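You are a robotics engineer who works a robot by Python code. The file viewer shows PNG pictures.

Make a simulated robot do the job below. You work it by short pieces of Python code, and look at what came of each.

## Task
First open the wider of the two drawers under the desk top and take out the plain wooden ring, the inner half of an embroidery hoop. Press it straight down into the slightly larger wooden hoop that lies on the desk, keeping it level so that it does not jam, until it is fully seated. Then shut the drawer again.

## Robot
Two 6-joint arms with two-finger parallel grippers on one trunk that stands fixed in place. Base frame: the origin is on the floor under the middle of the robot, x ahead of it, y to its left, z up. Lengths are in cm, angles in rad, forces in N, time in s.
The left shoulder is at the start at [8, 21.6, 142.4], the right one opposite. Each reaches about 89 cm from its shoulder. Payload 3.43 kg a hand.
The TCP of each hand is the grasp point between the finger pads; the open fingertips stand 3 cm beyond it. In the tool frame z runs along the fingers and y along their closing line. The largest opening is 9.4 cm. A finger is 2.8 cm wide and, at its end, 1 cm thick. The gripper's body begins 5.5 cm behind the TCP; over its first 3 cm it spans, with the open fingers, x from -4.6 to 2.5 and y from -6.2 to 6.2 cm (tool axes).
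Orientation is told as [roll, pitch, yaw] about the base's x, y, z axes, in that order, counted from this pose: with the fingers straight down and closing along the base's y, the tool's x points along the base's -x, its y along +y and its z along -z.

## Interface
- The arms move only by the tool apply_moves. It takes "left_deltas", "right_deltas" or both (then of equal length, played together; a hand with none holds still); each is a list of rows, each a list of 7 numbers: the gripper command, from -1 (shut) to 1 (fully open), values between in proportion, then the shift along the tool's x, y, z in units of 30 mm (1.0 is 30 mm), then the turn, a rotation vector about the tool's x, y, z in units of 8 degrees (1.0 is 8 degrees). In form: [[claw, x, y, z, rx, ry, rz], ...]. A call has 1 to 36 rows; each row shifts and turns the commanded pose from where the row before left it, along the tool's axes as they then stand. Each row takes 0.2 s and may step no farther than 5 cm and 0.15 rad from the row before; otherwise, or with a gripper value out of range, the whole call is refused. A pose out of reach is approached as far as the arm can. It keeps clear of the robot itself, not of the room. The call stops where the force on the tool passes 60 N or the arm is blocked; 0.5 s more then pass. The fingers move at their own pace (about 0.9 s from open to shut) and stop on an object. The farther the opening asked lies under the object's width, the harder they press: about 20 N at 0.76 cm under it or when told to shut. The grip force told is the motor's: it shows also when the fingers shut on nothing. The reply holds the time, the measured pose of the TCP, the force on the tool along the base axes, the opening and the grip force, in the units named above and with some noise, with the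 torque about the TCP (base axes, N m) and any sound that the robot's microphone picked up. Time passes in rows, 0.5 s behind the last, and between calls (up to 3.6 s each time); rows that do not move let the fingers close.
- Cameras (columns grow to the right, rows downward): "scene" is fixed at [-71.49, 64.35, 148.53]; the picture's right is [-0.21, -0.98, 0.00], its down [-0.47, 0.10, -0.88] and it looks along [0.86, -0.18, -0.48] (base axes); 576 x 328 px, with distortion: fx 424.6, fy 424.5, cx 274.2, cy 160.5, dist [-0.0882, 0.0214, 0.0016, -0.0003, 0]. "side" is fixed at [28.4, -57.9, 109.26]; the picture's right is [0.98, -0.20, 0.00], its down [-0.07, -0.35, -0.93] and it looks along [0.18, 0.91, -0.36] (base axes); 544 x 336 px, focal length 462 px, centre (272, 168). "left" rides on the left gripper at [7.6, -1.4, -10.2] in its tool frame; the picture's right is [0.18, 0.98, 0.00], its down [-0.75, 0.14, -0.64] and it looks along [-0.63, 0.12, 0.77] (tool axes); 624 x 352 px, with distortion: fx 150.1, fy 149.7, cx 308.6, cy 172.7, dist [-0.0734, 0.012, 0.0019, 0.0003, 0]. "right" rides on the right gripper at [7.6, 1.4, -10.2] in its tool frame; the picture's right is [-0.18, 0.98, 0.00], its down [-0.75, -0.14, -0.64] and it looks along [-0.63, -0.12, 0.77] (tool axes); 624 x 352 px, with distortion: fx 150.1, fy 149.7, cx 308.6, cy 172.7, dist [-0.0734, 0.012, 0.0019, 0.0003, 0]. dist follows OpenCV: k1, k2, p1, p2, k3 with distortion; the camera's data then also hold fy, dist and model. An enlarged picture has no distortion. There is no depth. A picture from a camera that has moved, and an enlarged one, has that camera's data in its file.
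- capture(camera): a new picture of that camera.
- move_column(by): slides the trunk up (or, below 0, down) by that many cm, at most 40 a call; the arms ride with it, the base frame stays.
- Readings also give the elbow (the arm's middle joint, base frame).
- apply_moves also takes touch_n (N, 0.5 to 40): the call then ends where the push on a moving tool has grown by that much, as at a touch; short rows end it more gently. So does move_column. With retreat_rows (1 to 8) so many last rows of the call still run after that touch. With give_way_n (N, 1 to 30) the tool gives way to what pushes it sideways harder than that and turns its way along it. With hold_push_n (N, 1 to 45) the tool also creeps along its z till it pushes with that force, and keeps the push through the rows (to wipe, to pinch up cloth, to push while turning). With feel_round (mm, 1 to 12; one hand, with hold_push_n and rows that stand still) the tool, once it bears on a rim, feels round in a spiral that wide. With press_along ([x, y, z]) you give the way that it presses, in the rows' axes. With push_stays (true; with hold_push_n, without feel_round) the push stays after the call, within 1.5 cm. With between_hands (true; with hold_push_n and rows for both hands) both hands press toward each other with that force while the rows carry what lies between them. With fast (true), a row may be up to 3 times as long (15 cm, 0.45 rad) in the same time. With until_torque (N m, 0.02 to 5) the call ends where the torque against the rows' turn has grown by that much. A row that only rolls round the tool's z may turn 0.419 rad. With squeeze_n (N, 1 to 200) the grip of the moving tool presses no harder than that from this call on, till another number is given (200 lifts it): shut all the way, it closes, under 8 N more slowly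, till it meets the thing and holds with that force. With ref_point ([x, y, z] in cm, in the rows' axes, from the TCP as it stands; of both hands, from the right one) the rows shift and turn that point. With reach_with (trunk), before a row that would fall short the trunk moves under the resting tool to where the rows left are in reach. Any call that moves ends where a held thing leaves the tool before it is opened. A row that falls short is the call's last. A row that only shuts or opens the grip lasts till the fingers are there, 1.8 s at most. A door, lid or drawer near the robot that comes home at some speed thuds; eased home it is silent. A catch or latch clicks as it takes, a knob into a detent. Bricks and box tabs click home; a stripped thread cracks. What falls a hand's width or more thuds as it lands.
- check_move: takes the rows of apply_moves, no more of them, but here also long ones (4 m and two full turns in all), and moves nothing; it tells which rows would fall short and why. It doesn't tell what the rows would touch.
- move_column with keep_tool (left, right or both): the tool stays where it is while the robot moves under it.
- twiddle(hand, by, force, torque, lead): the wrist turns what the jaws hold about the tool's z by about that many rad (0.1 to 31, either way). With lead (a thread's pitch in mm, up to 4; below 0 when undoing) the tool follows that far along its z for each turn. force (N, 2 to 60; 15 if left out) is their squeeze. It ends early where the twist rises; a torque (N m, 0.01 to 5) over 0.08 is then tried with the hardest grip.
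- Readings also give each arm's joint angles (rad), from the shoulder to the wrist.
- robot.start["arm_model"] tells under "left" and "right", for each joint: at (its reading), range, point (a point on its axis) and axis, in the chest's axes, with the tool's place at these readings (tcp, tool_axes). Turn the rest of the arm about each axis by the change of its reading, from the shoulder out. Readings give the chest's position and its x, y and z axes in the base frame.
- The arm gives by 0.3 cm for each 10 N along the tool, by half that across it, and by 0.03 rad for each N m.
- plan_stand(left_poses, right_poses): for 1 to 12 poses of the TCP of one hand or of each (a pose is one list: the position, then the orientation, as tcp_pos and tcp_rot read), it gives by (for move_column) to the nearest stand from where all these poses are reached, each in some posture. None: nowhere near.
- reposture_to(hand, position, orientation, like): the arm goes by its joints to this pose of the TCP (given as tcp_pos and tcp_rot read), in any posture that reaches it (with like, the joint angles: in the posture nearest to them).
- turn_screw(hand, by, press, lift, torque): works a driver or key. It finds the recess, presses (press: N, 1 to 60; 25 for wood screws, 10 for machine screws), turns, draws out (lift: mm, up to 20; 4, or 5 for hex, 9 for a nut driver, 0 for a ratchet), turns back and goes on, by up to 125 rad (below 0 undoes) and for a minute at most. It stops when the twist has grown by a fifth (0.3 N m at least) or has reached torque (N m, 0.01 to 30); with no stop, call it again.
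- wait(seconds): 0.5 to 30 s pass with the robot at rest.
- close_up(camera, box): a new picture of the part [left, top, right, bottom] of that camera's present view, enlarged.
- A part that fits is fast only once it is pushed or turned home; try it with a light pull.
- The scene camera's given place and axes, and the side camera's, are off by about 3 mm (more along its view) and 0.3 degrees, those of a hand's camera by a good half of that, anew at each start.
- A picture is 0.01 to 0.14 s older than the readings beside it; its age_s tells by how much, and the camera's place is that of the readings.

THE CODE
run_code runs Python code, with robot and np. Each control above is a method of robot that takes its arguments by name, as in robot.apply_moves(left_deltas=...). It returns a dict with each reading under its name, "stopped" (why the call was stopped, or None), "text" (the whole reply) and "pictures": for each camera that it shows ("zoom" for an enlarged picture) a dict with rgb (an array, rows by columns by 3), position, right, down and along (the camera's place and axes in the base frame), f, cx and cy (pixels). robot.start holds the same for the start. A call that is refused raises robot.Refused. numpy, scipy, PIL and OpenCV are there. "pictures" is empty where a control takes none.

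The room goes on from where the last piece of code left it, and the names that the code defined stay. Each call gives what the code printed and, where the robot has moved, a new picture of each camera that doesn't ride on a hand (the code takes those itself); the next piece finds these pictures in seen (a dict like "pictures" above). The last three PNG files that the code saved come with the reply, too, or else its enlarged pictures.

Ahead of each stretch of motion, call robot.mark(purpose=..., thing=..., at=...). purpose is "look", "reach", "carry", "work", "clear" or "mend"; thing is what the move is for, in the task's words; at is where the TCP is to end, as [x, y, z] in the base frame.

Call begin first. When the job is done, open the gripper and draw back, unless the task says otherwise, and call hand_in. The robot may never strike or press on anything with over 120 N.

Request:
begin()

```text
The code runs in /workdir/runs/start0.
time_s: 0.0
left_tcp_pos: [38.74, 49.93, 96.56]
left_tcp_rot: [-0.001, 0.0, -0.001]
left_ft_force: [-0.2, -0.9, 0.1]
left_ft_torque: [0.0, -0.03, 0.02]
left_opening: 9.42
left_gripper_force: 0.2
left_joint angles: [0.745, 0.213, 0.0, 1.768, 0.0, -1.981, -0.744]
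left_elbow: [16.4, 29.24, 107.56]
right_tcp_pos: [53.04, 4.64, 94.0]
right_tcp_rot: [0.0, 0.0, 0.0]
right_ft_force: [-0.1, 0.8, 0.5]
right_ft_torque: [0.0, -0.01, -0.01]
right_opening: 9.4
right_gripper_force: 0.0
right_joint angles: [-0.525, 0.482, 0.0, 1.286, 0.0, -1.768, 0.525]
right_elbow: [25.32, -11.41, 112.1]
trunk travel left (down, up): [-75.6, 8.4]
chest position: [0.0, 0.02, 142.37]
chest axes: [[1.0, 0.0004, -0.0002], [-0.0004, 1.0, -0.0001], [0.0002, 0.0001, 1.0]]
at 0 s; pictures: scene, side
```

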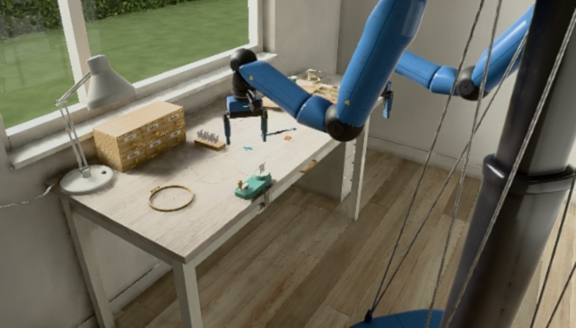

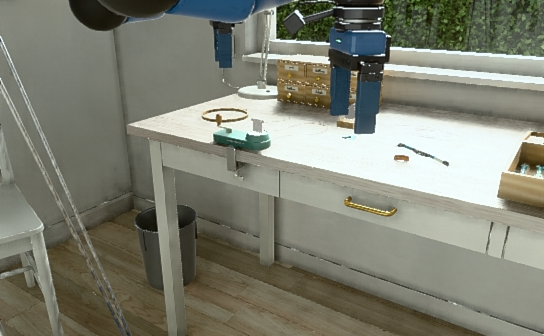

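```python
import numpy as np, cv2
from PIL import Image
print(robot.start.keys())
print(robot.start['arm_model'])
def save(p,name,scale=1):
    im=Image.fromarray(p['rgb'].astype(np.uint8))
    if scale!=1: im=im.resize((int(im.width*scale),int(im.height*scale)),Image.BICUBIC)
    im.save(name)
P={}
for c in ['scene','side','left','right']:
    r=robot.capture(camera=c)
    P[c]=r['pictures'][c]
    print(c,{k:v for k,v in P[c].items() if k!='rgb'})
save(P['side'],'side.png',2.5);save(P['left'],'left.png',2);save(P['right'],'right.png',2)
```

```text
dict_keys(['stopped', 'text', 'time_s', 'left_tcp_pos', 'left_tcp_rot', 'left_ft_force', 'left_ft_torque', 'left_opening', 'left_gripper_force', 'left_joint angles', 'left_elbow', 'right_tcp_pos', 'right_tcp_rot', 'right_ft_force', 'right_ft_torque', 'right_opening', 'right_gripper_force', 'right_joint angles', 'right_elbow', 'trunk travel left (down, up)', 'chest position', 'chest axes', 'pictures', 'arm_model'])
{'left': {'at': [0.74456, 0.21223, 0.0, 1.76872, 0.0, -1.98112, -0.74421], 'range': [[-1.8675, 1.8675], [-1.15192, 2.16421], [0.0, 0.0], [0.03491, 2.56563], [-2.86234, 2.86234], [-2.00713, 2.00713], [-3.00197, 3.00197]], 'point': [[7.97, 21.55, 10.21], [7.97, 21.55, 0.03], [9.66, 23.1, -10.6], [16.25, 29.18, -34.62], [24.19, 36.49, -33.96], [38.75, 49.91, -25.35], [38.75, 49.91, -32.35]], 'axis': [[-0.0002, -0.0001, 1.0], [0.6777, -0.7354, 0.0001], [0.0, 0.0, 0.0], [0.6777, -0.7354, 0.0001], [-0.6743, -0.6214, -0.399], [0.6777, -0.7354, 0.0], [-0.0001, -0.0001, 1.0]], 'slides': [False, False, False, False, False, False, False], 'tcp': [38.75, 49.91, -45.85], 'tool_axes': [[-1.0, -0.0004, -0.0001], [-0.0004, 1.0, 0.0001], [0.0001, 0.0001, -1.0]]}, 'right': {'at': [-0.52534, 0.48171, 0.0, 1.28596, 0.0, -1.76767, 0.525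], 'range': [[-1.8675, 1.8675], [-1.15192, 2.16421], [0.0, 0.0], [0.03491, 2.56563], [-2.86234, 2.86234], [-2.00713, 2.00713], [-3.00197, 3.00197]], 'point': [[7.97, -21.58, 10.21], [7.97, -21.58, 0.02], [12.33, -19.05, -9.61], [25.34, -11.51, -30.38], [34.59, -6.15, -32.02], [52.91, 4.47, -27.8], [52.91, 4.47, -34.8]], 'axis': [[0.0002, 0.0001, -1.0], [0.5015, -0.8652, 0.0], [0.0, 0.0, 0.0], [0.5015, -0.8652, 0.0], [0.8484, 0.4918, 0.1957], [0.5015, -0.8652, 0.0001], [0.0002, 0.0, -1.0]], 'slides': [False, False, False, False, False, False, False], 'tcp': [52.91, 4.47, -48.3], 'tool_axes': [[-1.0, -0.0004, -0.0002], [-0.0004, 1.0, 0.0], [0.0002, 0.0, -1.0]]}}
scene {'position': array([-71.49,  64.35, 148.53]), 'right': array([-0.2079, -0.9782,  0.    ]), 'down': array([-0.4726,  0.1004, -0.8755]), 'along': array([ 0.8564, -0.182 , -0.4831]), 'f': 424.6, 'cx': 274.2, 'cy': 160.5, 'fy': 424.5, 'dist': array([-0.0882,  0.0214,  0.0016, -0.0003,  0.    ]), 'model': 'radial', 'age_s': 0.035}
side {'position': array([ 28.4 , -57.9 , 109.26]), 'right': array([ 0.9802, -0.1982,  0.    ]), 'down': array([-0.0715, -0.3534, -0.9327]), 'along': array([ 0.1849,  0.9142, -0.3606]), 'f': 461.6, 'cx': 272.0, 'cy': 168.0, 'age_s': 0.025}
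left {'position': array([ 31.19,  48.52, 106.77]), 'right': array([-1.850e-01,  9.828e-01, -8.000e-04]), 'down': array([0.7537, 0.1424, 0.6416]), 'along': array([ 0.6307,  0.1181, -0.767 ]), 'f': 150.1, 'cx': 308.6, 'cy': 172.7, 'fy': 149.7, 'dist': array([-0.0734,  0.012 ,  0.0019,  0.0003,  0.    ]), 'model': 'radial', 'age_s': 0.022}
right {'position': array([ 45.3 ,   6.08, 104.33]), 'right': array([ 1.834e-01,  9.831e-01, -3.000e-04]), 'down': array([ 0.7532, -0.1403,  0.6426]), 'along': array([ 0.6317, -0.1181, -0.7661]), 'f': 150.1, 'cx': 308.6, 'cy': 172.7, 'fy': 149.7, 'dist': array([-0.0734,  0.012 ,  0.0019,  0.0003,  0.    ]), 'model': 'radial', 'age_s': 0.022}
at 0 s; pictures: side.png, left.png, right.png
```

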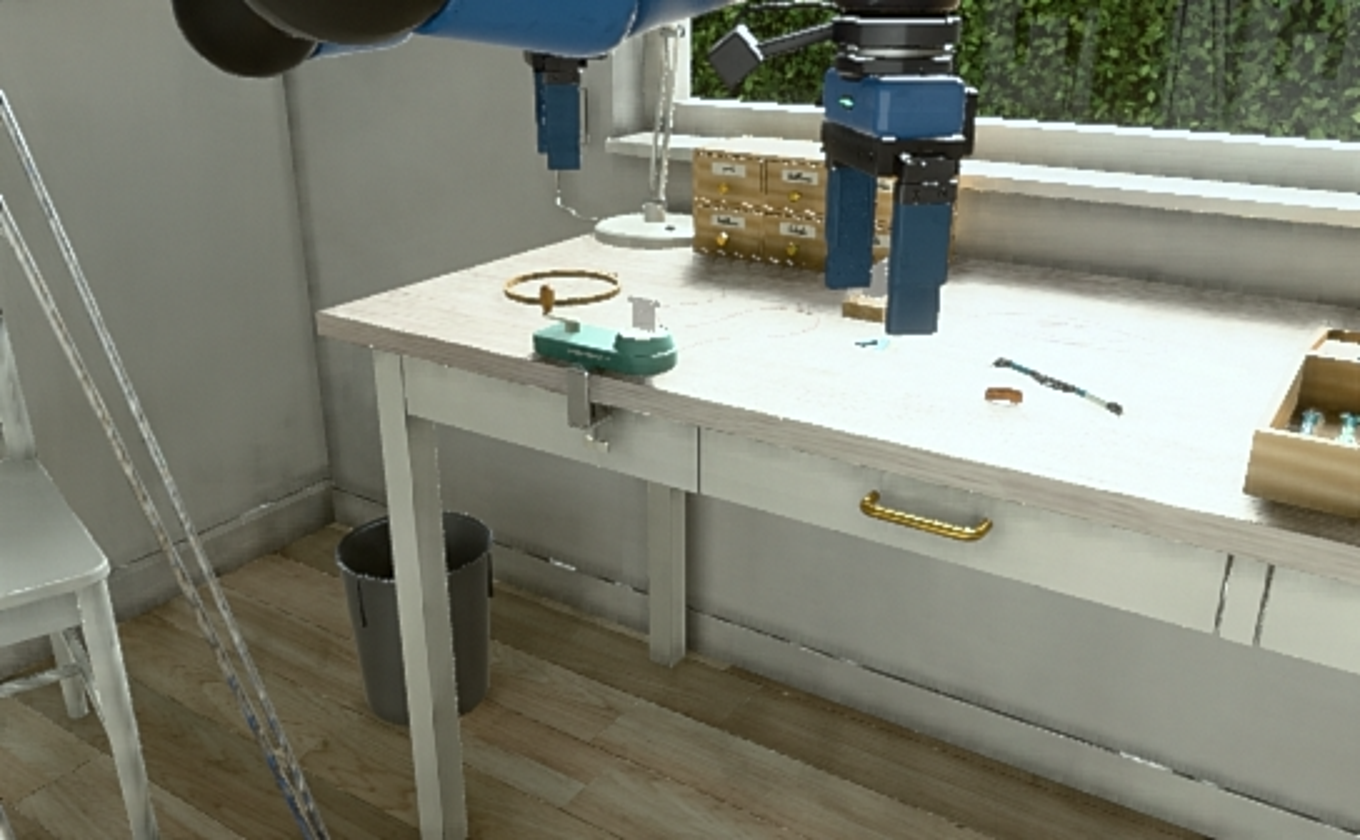

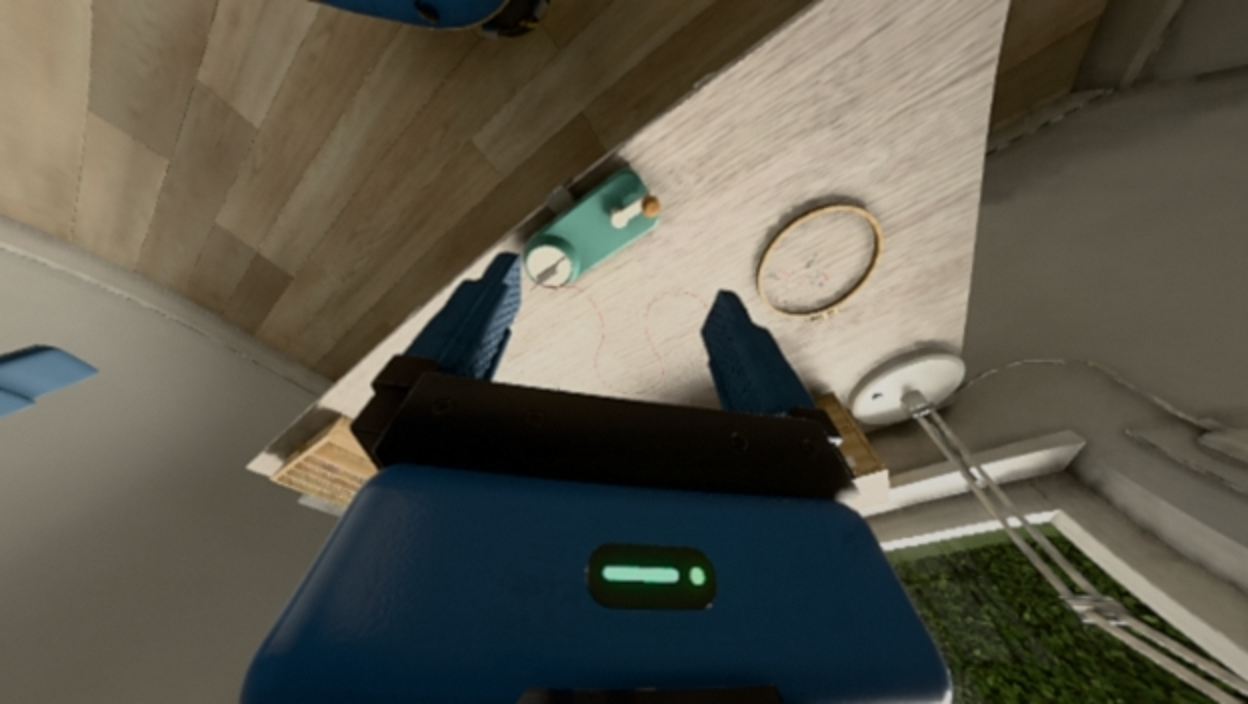

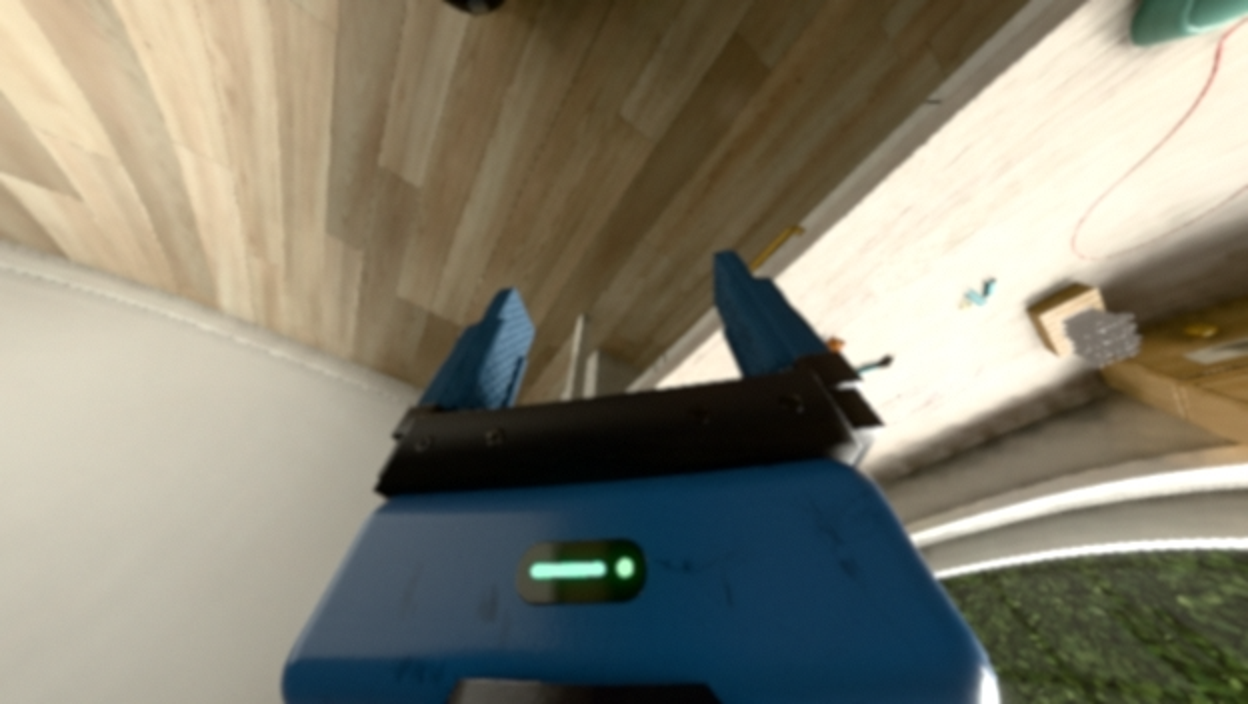

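```python
def zoom(c,box,name=None):
    r=robot.close_up(camera=c,box=box)
    p=r['pictures']['zoom']
    if name: save(p,name)
    return p
def ray(p,u,v):
    f=p['f'];fy=p.get('fy',f)
    if 'dist' in p and p['dist'] is not None:
        K=np.array([[f,0,p['cx']],[0,fy,p['cy']],[0,0,1]])
        q=cv2.undistortPointsIter(np.array([[[u,v]]],float),K,np.array(p['dist'],float),None,None,(cv2.TERM_CRITERIA_COUNT|cv2.TERM_CRITERIA_EPS,100,1e-9))[0,0]
    else: q=[(u-p['cx'])/f,(v-p['cy'])/fy]
    d=q[0]*np.array(p['right'])+q[1]*np.array(p['down'])+np.array(p['along'])
    return np.array(p['position'],float),d/np.linalg.norm(d)
def onz(p,u,v,z):
    o,d=ray(p,u,v);return o+d*(z-o[2])/d[2]
def proj(p,X):
    X=np.atleast_2d(X)-np.array(p['position'])
    c=np.stack([X@p['right'],X@p['down'],X@p['along']],1)
    x=c[:,0]/c[:,2];y=c[:,1]/c[:,2]
    if 'dist' in p and p['dist'] is not None:
        k1,k2,p1,p2,k3=p['dist'];r2=x*x+y*y;g=1+k1*r2+k2*r2**2+k3*r2**3
        x,y=x*g+2*p1*x*y+p2*(r2+2*x*x),y*g+p1*(r2+2*y*y)+2*p2*x*y
    return np.stack([p['cx']+p['f']*x,p['cy']+p.get('fy',p['f'])*y],1)
def tri(*obs):
    A=np.zeros((3,3));b=np.zeros(3);R=[]
    for p,u,v in obs:
        o,d=ray(p,u,v);M=np.eye(3)-np.outer(d,d);A+=M;b+=M@o;R.append((o,M))
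    X=np.linalg.solve(A,b)
    return X,[round(float(np.linalg.norm(M@(X-o))),2) for o,M in R]
np.set_printoptions(precision=3,suppress=True)
Z1=zoom('scene',[230,110,390,230],'z1.png')
print({k:v for k,v in Z1.items() if k!='rgb'},Z1['rgb'].shape)
Z2=zoom('scene',[135,170,210,225],'z2.png')
Z3=zoom('side',[190,95,280,155],'z3.png')
```

```text
{'position': array([-71.49,  64.35, 148.53]), 'right': array([-0.208, -0.978,  0.   ]), 'down': array([-0.473,  0.1  , -0.875]), 'along': array([ 0.856, -0.182, -0.483]), 'f': 1144.2, 'cx': 190.2, 'cy': 137.4, 'age_s': 0.035} (326, 576, 3)
at 0 s; pictures: z1.png, z2.png, z3.png
```

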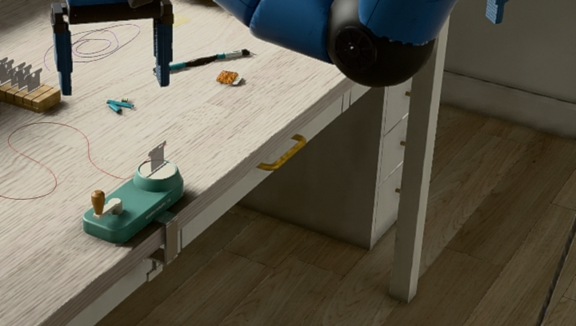

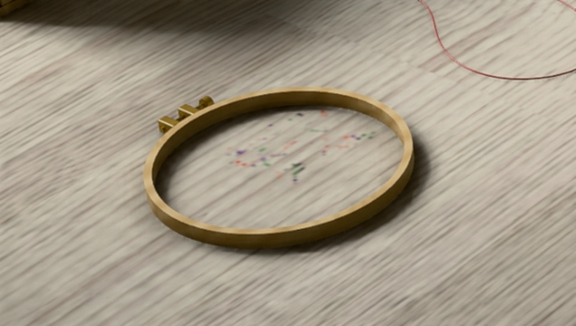

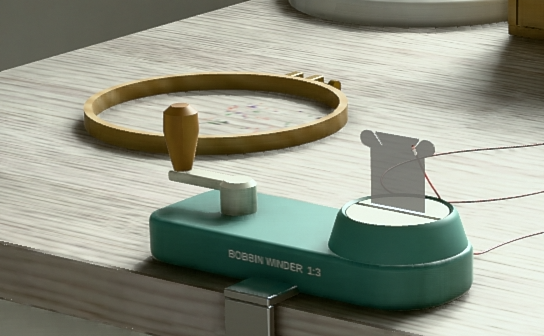

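```python
Z4=zoom('side',[330,180,410,230],'z4.png')
Z5=zoom('scene',[285,140,350,180],'z5.png')
Z6=zoom('scene',[310,70,400,160],'z6.png')
for z,n in [(Z4,'z4'),(Z5,'z5'),(Z6,'z6')]: save(z,n+'.png',2)
```

```text
at 0 s; pictures: z4.png, z5.png, z6.png
```

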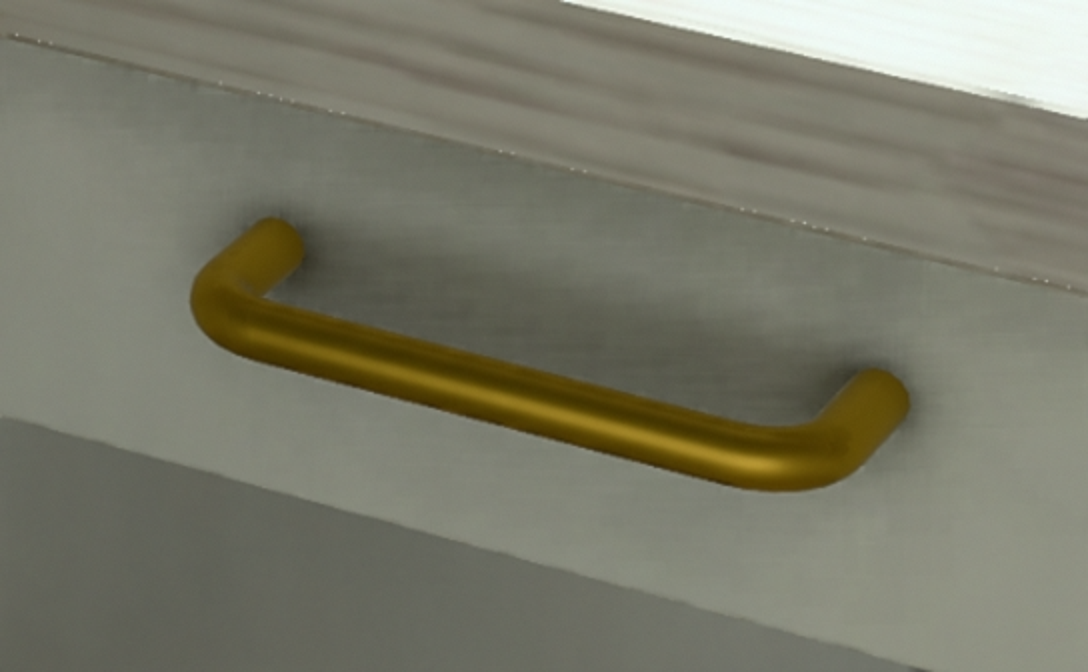

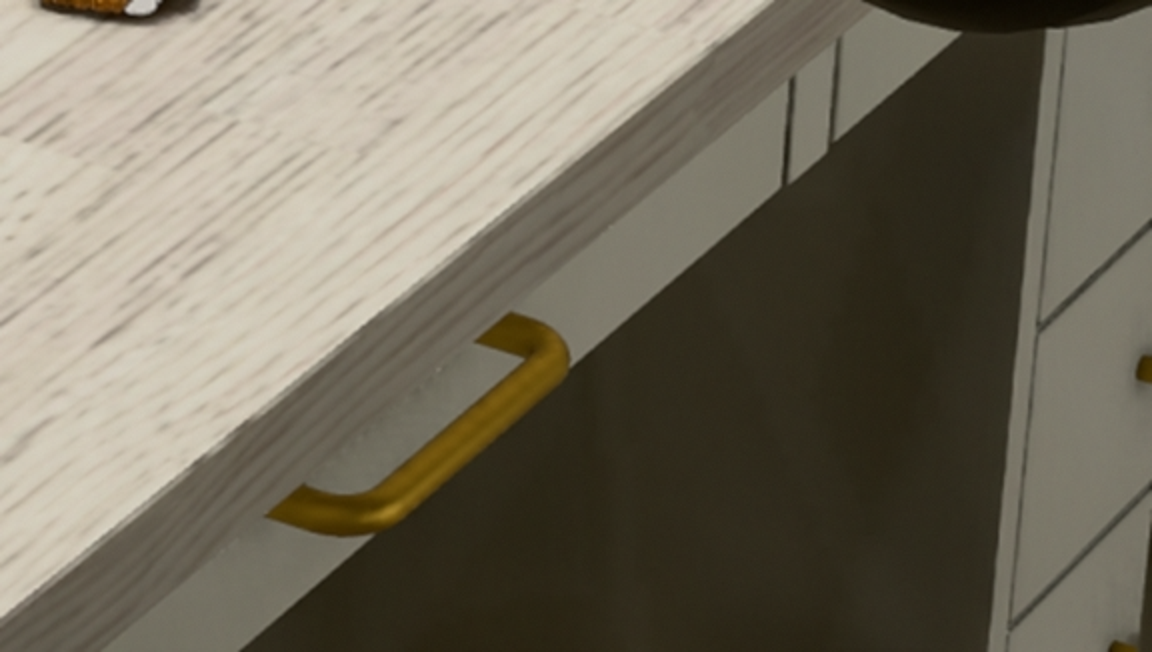

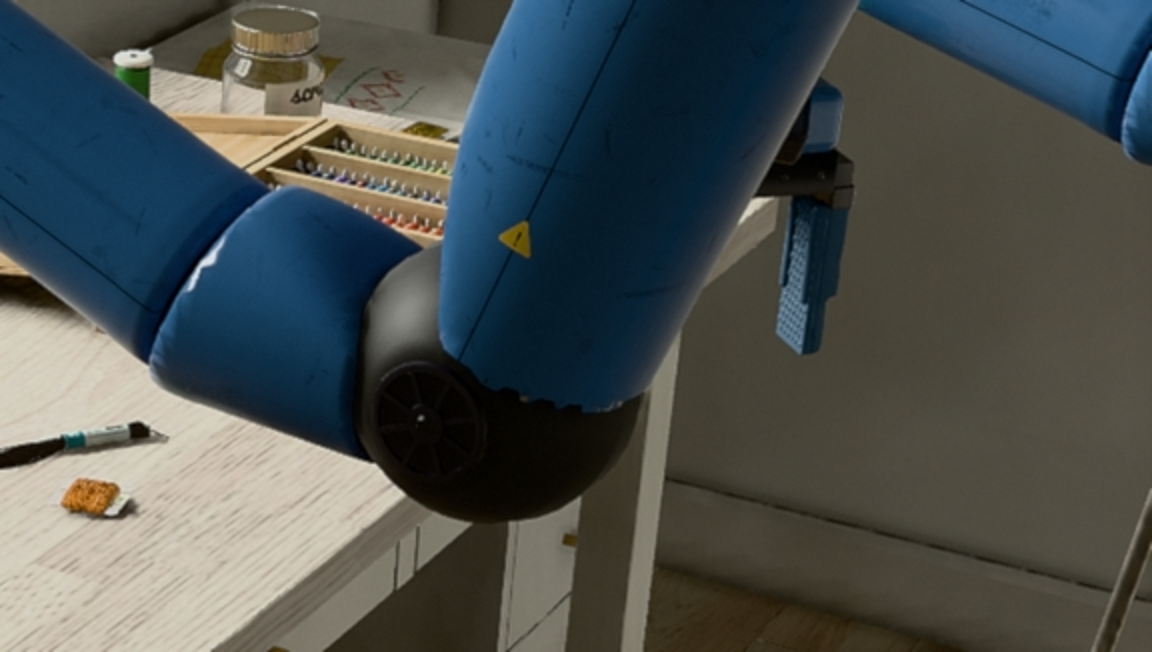

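```python
Z7=zoom('side',[120,110,180,150]);Z8=zoom('scene',[160,240,220,280]);Z9=zoom('side',[470,205,544,265])
for z,n in [(Z7,'z7'),(Z8,'z8'),(Z9,'z9')]: save(z,n+'.png',2)
```

```text
at 0 s; pictures: z7.png, z8.png, z9.png
```

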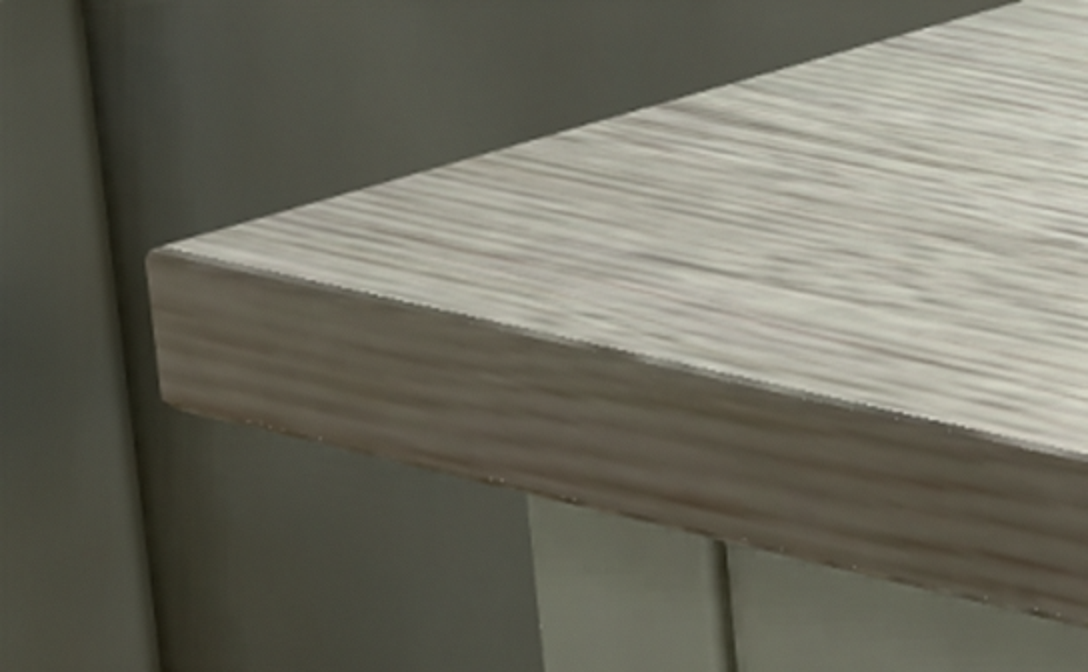

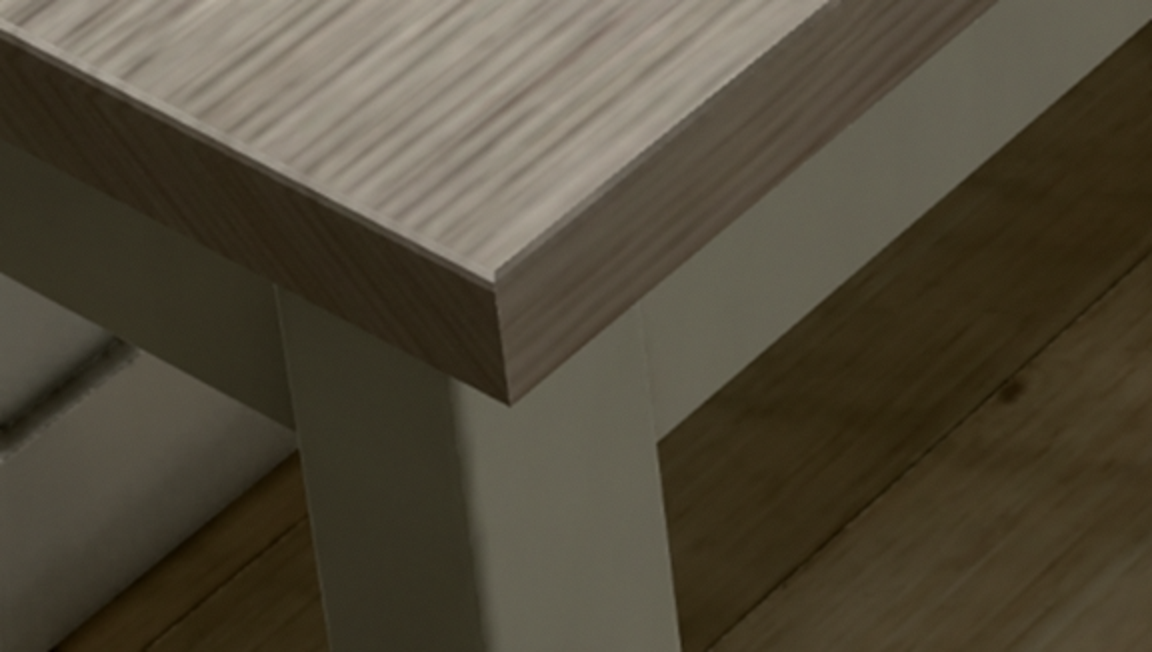

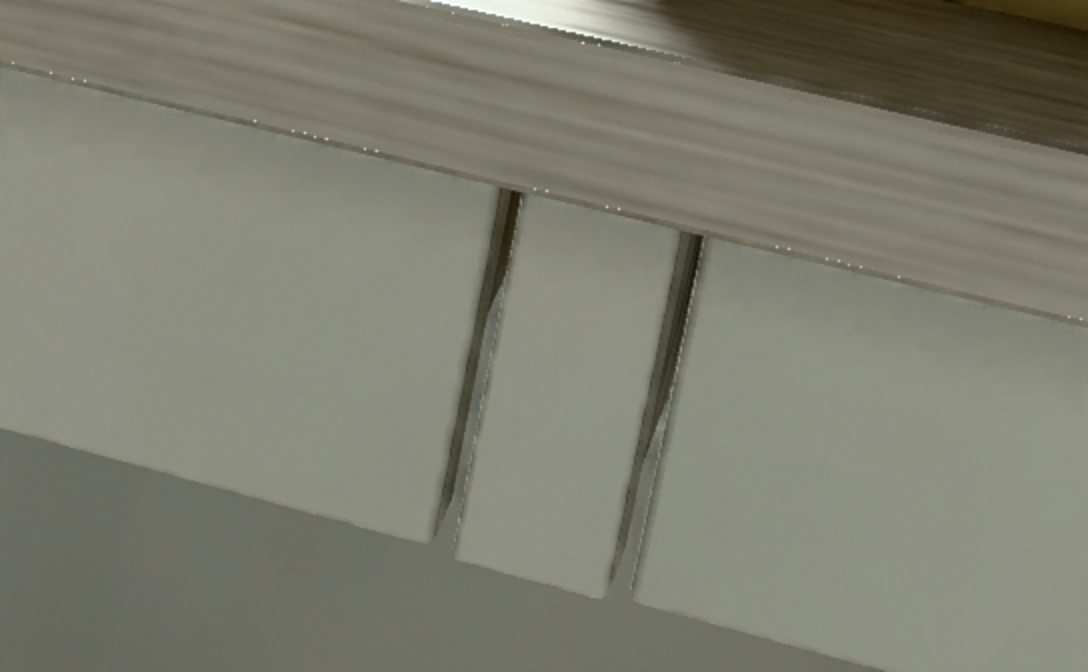

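```python
print('corner',tri((Z7,146/2,250/2),(Z8,496/2,278/2)))
print('corner low',tri((Z7,163/2,402/2),(Z8,510/2,405/2)))
print('gap1',tri((Z9,443/2,550/2),(Z5,785/2,185/2)))
print('gap2',tri((Z9,620/2,599/2),(Z5,831/2,148/2)))
print('handle bendL',tri((Z4,220/2,305/2),(Z5,372/2,514/2)))
print('handle bendR',tri((Z4,815/2,455/2),(Z5,548/2,350/2)))
C=tri((Z7,146/2,250/2),(Z8,496/2,278/2))[0]
for z in [C[2]]:
    for p,u,v in [(Z7,1088,457),(Z4,560,0),(Z4,1088,120),(Z9,430,2),(Z9,1088,152),(Z8,838,0),(Z5,0,618),(Z5,775,0),(Z6,778,195),(Z6,215,652)]:
        print(onz(p,u/2,v/2,z))
print('far corner from left',onz(P['left'],247/2,466/2,C[2]))
print('hoop',tri((Z2,279,160),(Z3,216,107)))
```

```text
corner (array([13.63 , 69.516, 74.872]), [0.15, 0.15])
corner low (array([13.598, 69.564, 72.263]), [0.13, 0.13])
gap1 (array([82.111,  6.872, 63.507]), [0.04, 0.04])
gap2 (array([83.988,  4.955, 63.487]), [0.01, 0.01])
handle bendL (array([60.739, 24.379, 67.847]), [0.01, 0.01])
handle bendR (array([67.688, 18.029, 67.691]), [0.03, 0.03])
[28.326 54.617 74.872]
[63.579 19.163 74.872]
[69.007 13.689 74.872]
[78.278  4.776 74.872]
[84.477 -1.526 74.872]
[19.609 63.752 74.872]
[46.719 36.481 74.872]
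[70.902 11.678 74.872]
[112.483 -30.403  74.872]
[57.201 25.535 74.872]
far corner from left [111.869 -28.687  74.872]
hoop (array([41.039, 72.952, 75.687]), [0.21, 0.21])
at 0 s; pictures: none, as the robot has not moved
```

```python
H1=zoom('scene',[143,180,201,216]);H2=zoom('side',[197,100,253,132]);H3=zoom('left',[360,92,460,168])
for z,n in [(H1,'h1'),(H2,'h2'),(H3,'h3')]: save(z,n+'.png',2.5);print({k:v for k,v in z.items() if k!='rgb'})
```

```text
{'position': array([-71.49,  64.35, 148.53]), 'right': array([-0.208, -0.978,  0.   ]), 'down': array([-0.473,  0.1  , -0.875]), 'along': array([ 0.856, -0.182, -0.483]), 'f': 3809.2, 'cx': 1210.9, 'cy': -175.7, 'age_s': 0.035}
{'position': array([ 28.4 , -57.9 , 109.26]), 'right': array([ 0.98 , -0.198,  0.   ]), 'down': array([-0.071, -0.353, -0.933]), 'along': array([ 0.185,  0.914, -0.361]), 'f': 4483.9, 'cx': 728.6, 'cy': 673.1, 'age_s': 0.025}
{'position': array([ 31.19,  48.52, 106.77]), 'right': array([-0.185,  0.983, -0.001]), 'down': array([0.754, 0.142, 0.642]), 'along': array([ 0.631,  0.118, -0.767]), 'f': 622.6, 'cx': -139.7, 'cy': 369.9, 'age_s': 0.022}
at 0 s; pictures: h1.png, h2.png, h3.png
```

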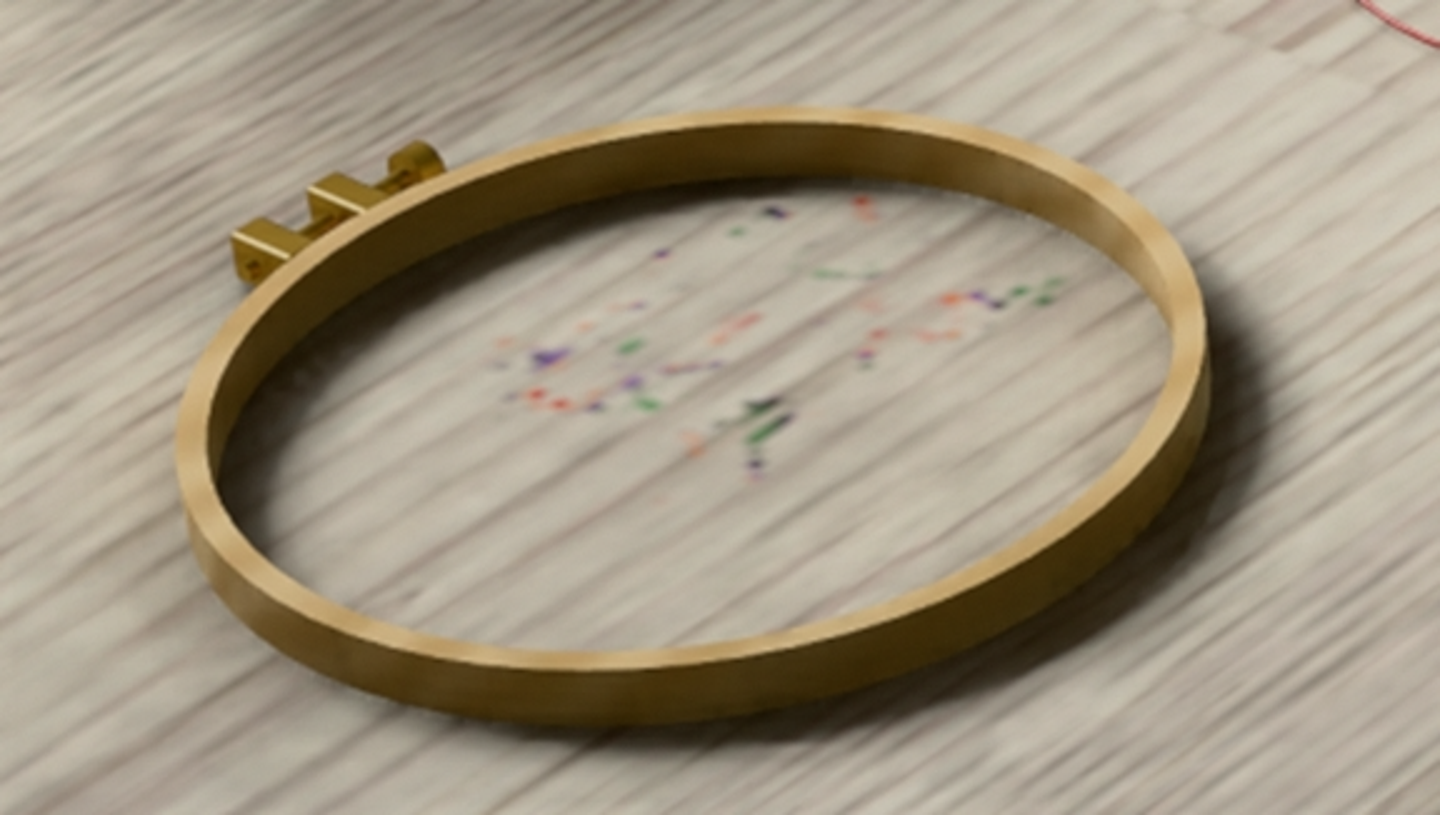

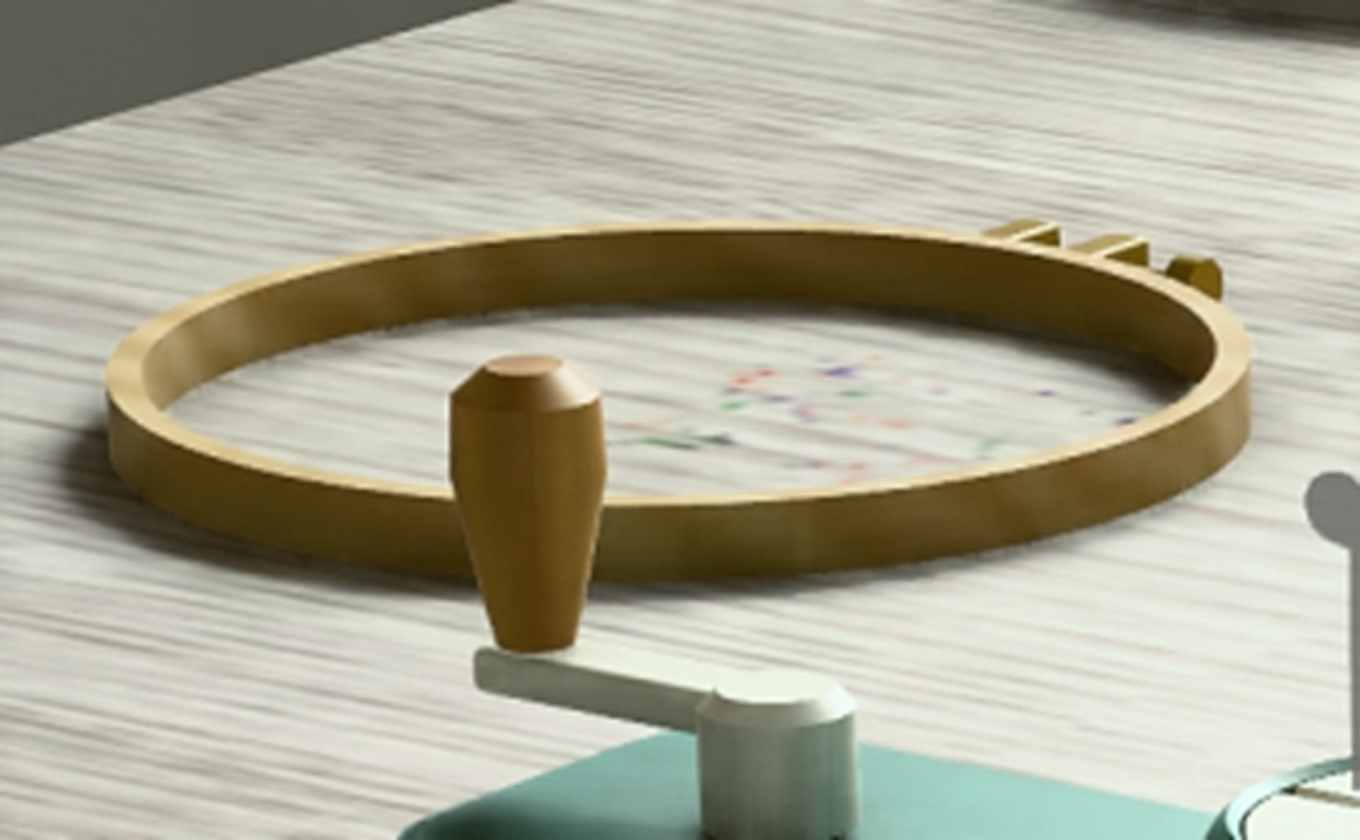

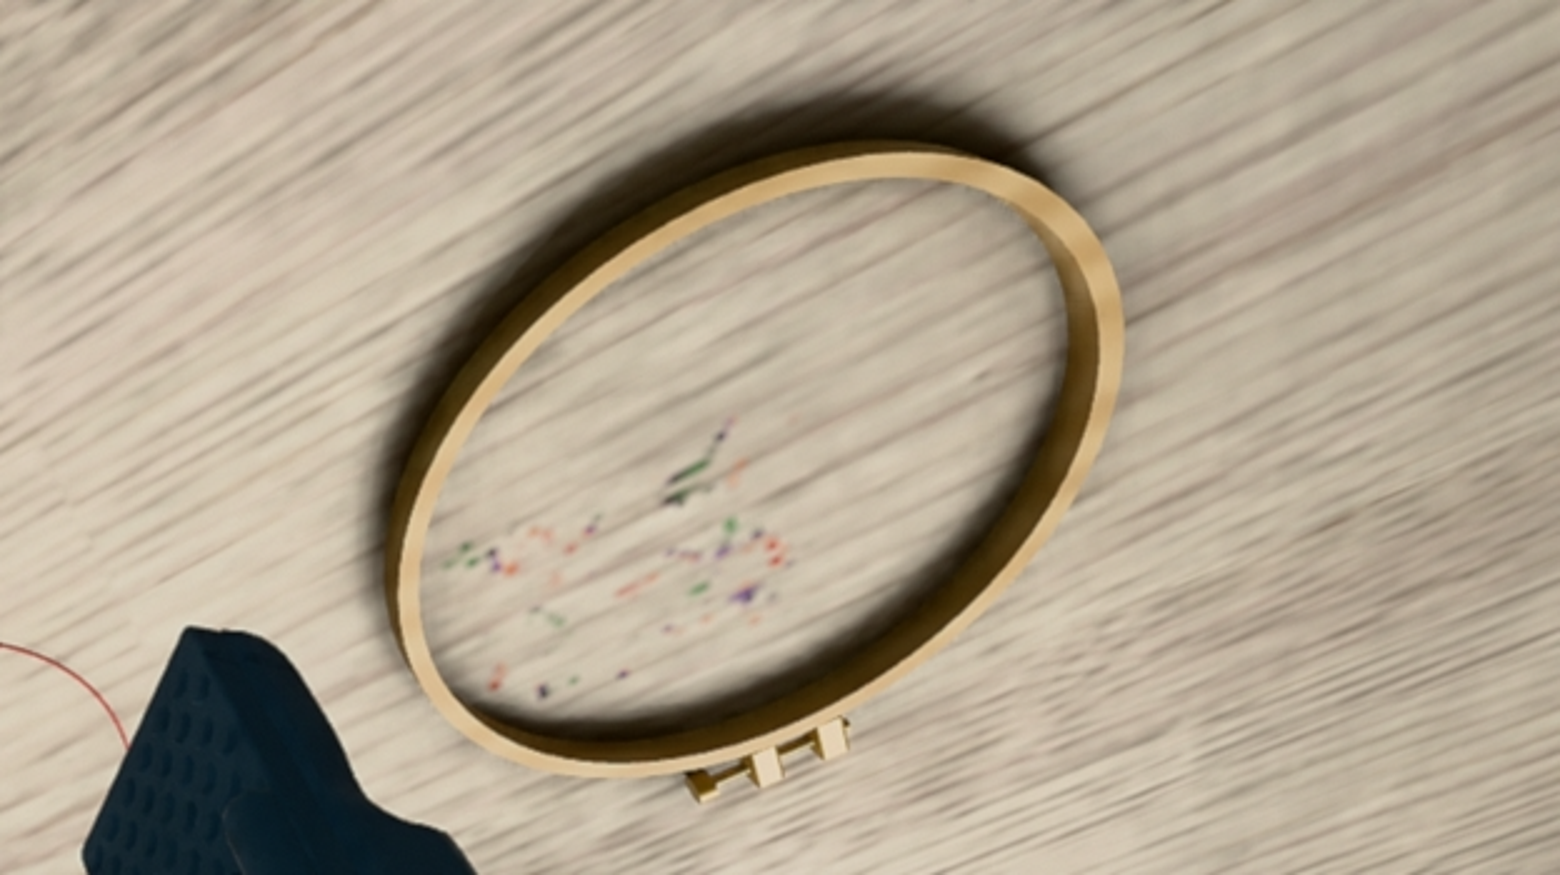

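```python
from scipy.optimize import least_squares
from scipy.spatial.transform import Rotation as Rot, Slerp
def fitc(p,pts,z,s=2.5):
    X=np.array([onz(p,u/s,v/s,z)[:2] for u,v in pts])
    r=least_squares(lambda a:np.linalg.norm(X-a[:2],axis=1)-a[2],[*X.mean(0),6])
    return r.x,np.abs(r.fun).max()
h1i=[(208,450),(800,123),(1173,340),(600,652),(400,215),(1000,162),(1000,552),(350,610)]
h1o=[(177,450),(800,107),(1205,330),(600,670),(400,195),(1000,133),(1000,577),(350,635)]
h2i=[(143,378),(700,231),(1216,345),(680,497),(400,255),(1000,250),(1000,462),(300,470)]
h3i=[(418,590),(890,178),(1099,360),(630,761),(600,287),(1000,569),(800,718),(480,420)]
h3o=[(398,590),(900,152),(1124,350),(630,778),(600,266),(1000,597),(880,693),(480,385)]
for z in [75.6,75.9,76.2]:
    print(z,fitc(H1,h1i,z),fitc(H1,h1o,z),fitc(H2,h2i,z),fitc(H3,h3i,z),fitc(H3,h3o,z),sep='\n  ')
s=2.5
print(tri((H1,547/s,357/s),(H2,838/s,371/s),(H3,744/s,595/s)))
print(tri((H1,774/s,212/s),(H2,1126/s,421/s),(H3,543/s,691/s)))
print(tri((H1,547/s,357/s),(H3,744/s,595/s)),tri((H2,838/s,371/s),(H3,744/s,595/s)))
# height
for p,(u,v),(u2,v2) in [(H1,(600,670),(605,727)),(H2,(680,506),(682,581))]:
    a=onz(p,u/s,v/s,75.9); print([ (h,proj(p,a-[0,0,h])[0]*s) for h in (0.8,0.9,1.0)],v2)
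```

```text
75.6
  (array([41.76 , 73.018,  6.462]), np.float64(0.11229749583424198))
  (array([41.789, 72.973,  6.914]), np.float64(0.04231889040403658))
  (array([40.955, 73.331,  6.408]), np.float64(0.05673131902983641))
  (array([41.073, 73.978,  6.522]), np.float64(0.05581191399491736))
  (array([41.111, 74.015,  6.99 ]), np.float64(0.021275556359210412))
75.9
  (array([41.294, 72.982,  6.435]), np.float64(0.11183555633094677))
  (array([41.323, 72.938,  6.885]), np.float64(0.04214481021596583))
  (array([40.844, 72.161,  6.351]), np.float64(0.056225692308077946))
  (array([40.978, 73.733,  6.459]), np.float64(0.055274744461852876))
  (array([41.016, 73.77 ,  6.923]), np.float64(0.021070786807777075))
76.2
  (array([40.828, 72.946,  6.409]), np.float64(0.11137361679877245))
  (array([40.857, 72.902,  6.857]), np.float64(0.041970730054551986))
  (array([40.732, 70.992,  6.294]), np.float64(0.05572006556712239))
  (array([40.883, 73.488,  6.396]), np.float64(0.054737574917005816))
  (array([40.92 , 73.525,  6.856]), np.float64(0.020866017257710645))
(array([43.09 , 75.239, 75.195]), [0.24, 0.33, 0.37])
(array([46.196, 72.177, 75.192]), [0.27, 0.33, 0.38])
(array([42.823, 75.101, 75.676]), [0.17, 0.17]) (array([43.249, 76.185, 74.629]), [0.07, 0.07])
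[(0.8, array([607.044, 719.519])), (0.9, array([607.983, 725.763])), (1.0, array([608.921, 732.002]))] 727
[(0.8, array([683.018, 574.846])), (0.9, array([683.34 , 583.372])), (1.0, array([683.662, 591.893]))] 581
at 0 s; pictures: none, as the robot has not moved
```

```python
ang=np.radians(-45.2);U=np.array([np.cos(ang),np.sin(ang),0]);N=np.array([-np.sin(ang),np.cos(ang),0]);Zv=np.array([0,0,1.])
C0=np.array([C[0],C[1],0])
def D(u,n,z): return C0+u*U+n*N+z*Zv
def toD(X): X=np.array(X)-C0; return np.array([X@U,X@N,X[2]])
def onn(p,u,v,n):
    o,d=ray(p,u,v);return o+d*(n-(o-C0)@N)/(d@N)
print('gap',toD([82.111,6.872,63.507]))
for u,v in [(277,245),(880,397)]: print('post',toD(onn(Z4,u/2,v/2,4.45)))
for u,v in [(300,341),(700,448)]: print('bar',toD(onz(Z4,u/2,v/2,67.8)))
for u,v in [(420,475),(520,392)]: print('bar scene',toD(onz(Z5,u/2,v/2,67.8)))
print('left gap',toD(onn(P['side'],699/2.5,492/2.5,4.45)))
print('winder card',tri((Z3,398,137),(Z1,157,147)),'crank',tri((Z3,181,106),(Z1,98,192)))
R1=zoom('right',[350,95,430,155]);save(R1,'r1.png',2)
R2=zoom('side',[315,50,405,140]);save(R2,'r2.png',2)
R3=zoom('scene',[212,90,282,150]);save(R3,'r3.png',2)
```

```text
gap [92.704  4.451 63.507]
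post [64.892  4.45  67.705]
post [74.77   4.45  67.734]
bar [66.748  1.248 67.8  ]
bar [73.192  1.194 67.8  ]
bar scene [67.457  1.599 67.8  ]
bar scene [72.218  1.536 67.8  ]
left gap [46.989  4.45  63.461]
winder card (array([45.561, 43.496, 81.548]), [0.1, 0.1]) crank (array([37.439, 51.726, 81.192]), [0.1, 0.1])
at 0 s; pictures: r1.png, r2.png, r3.png
```

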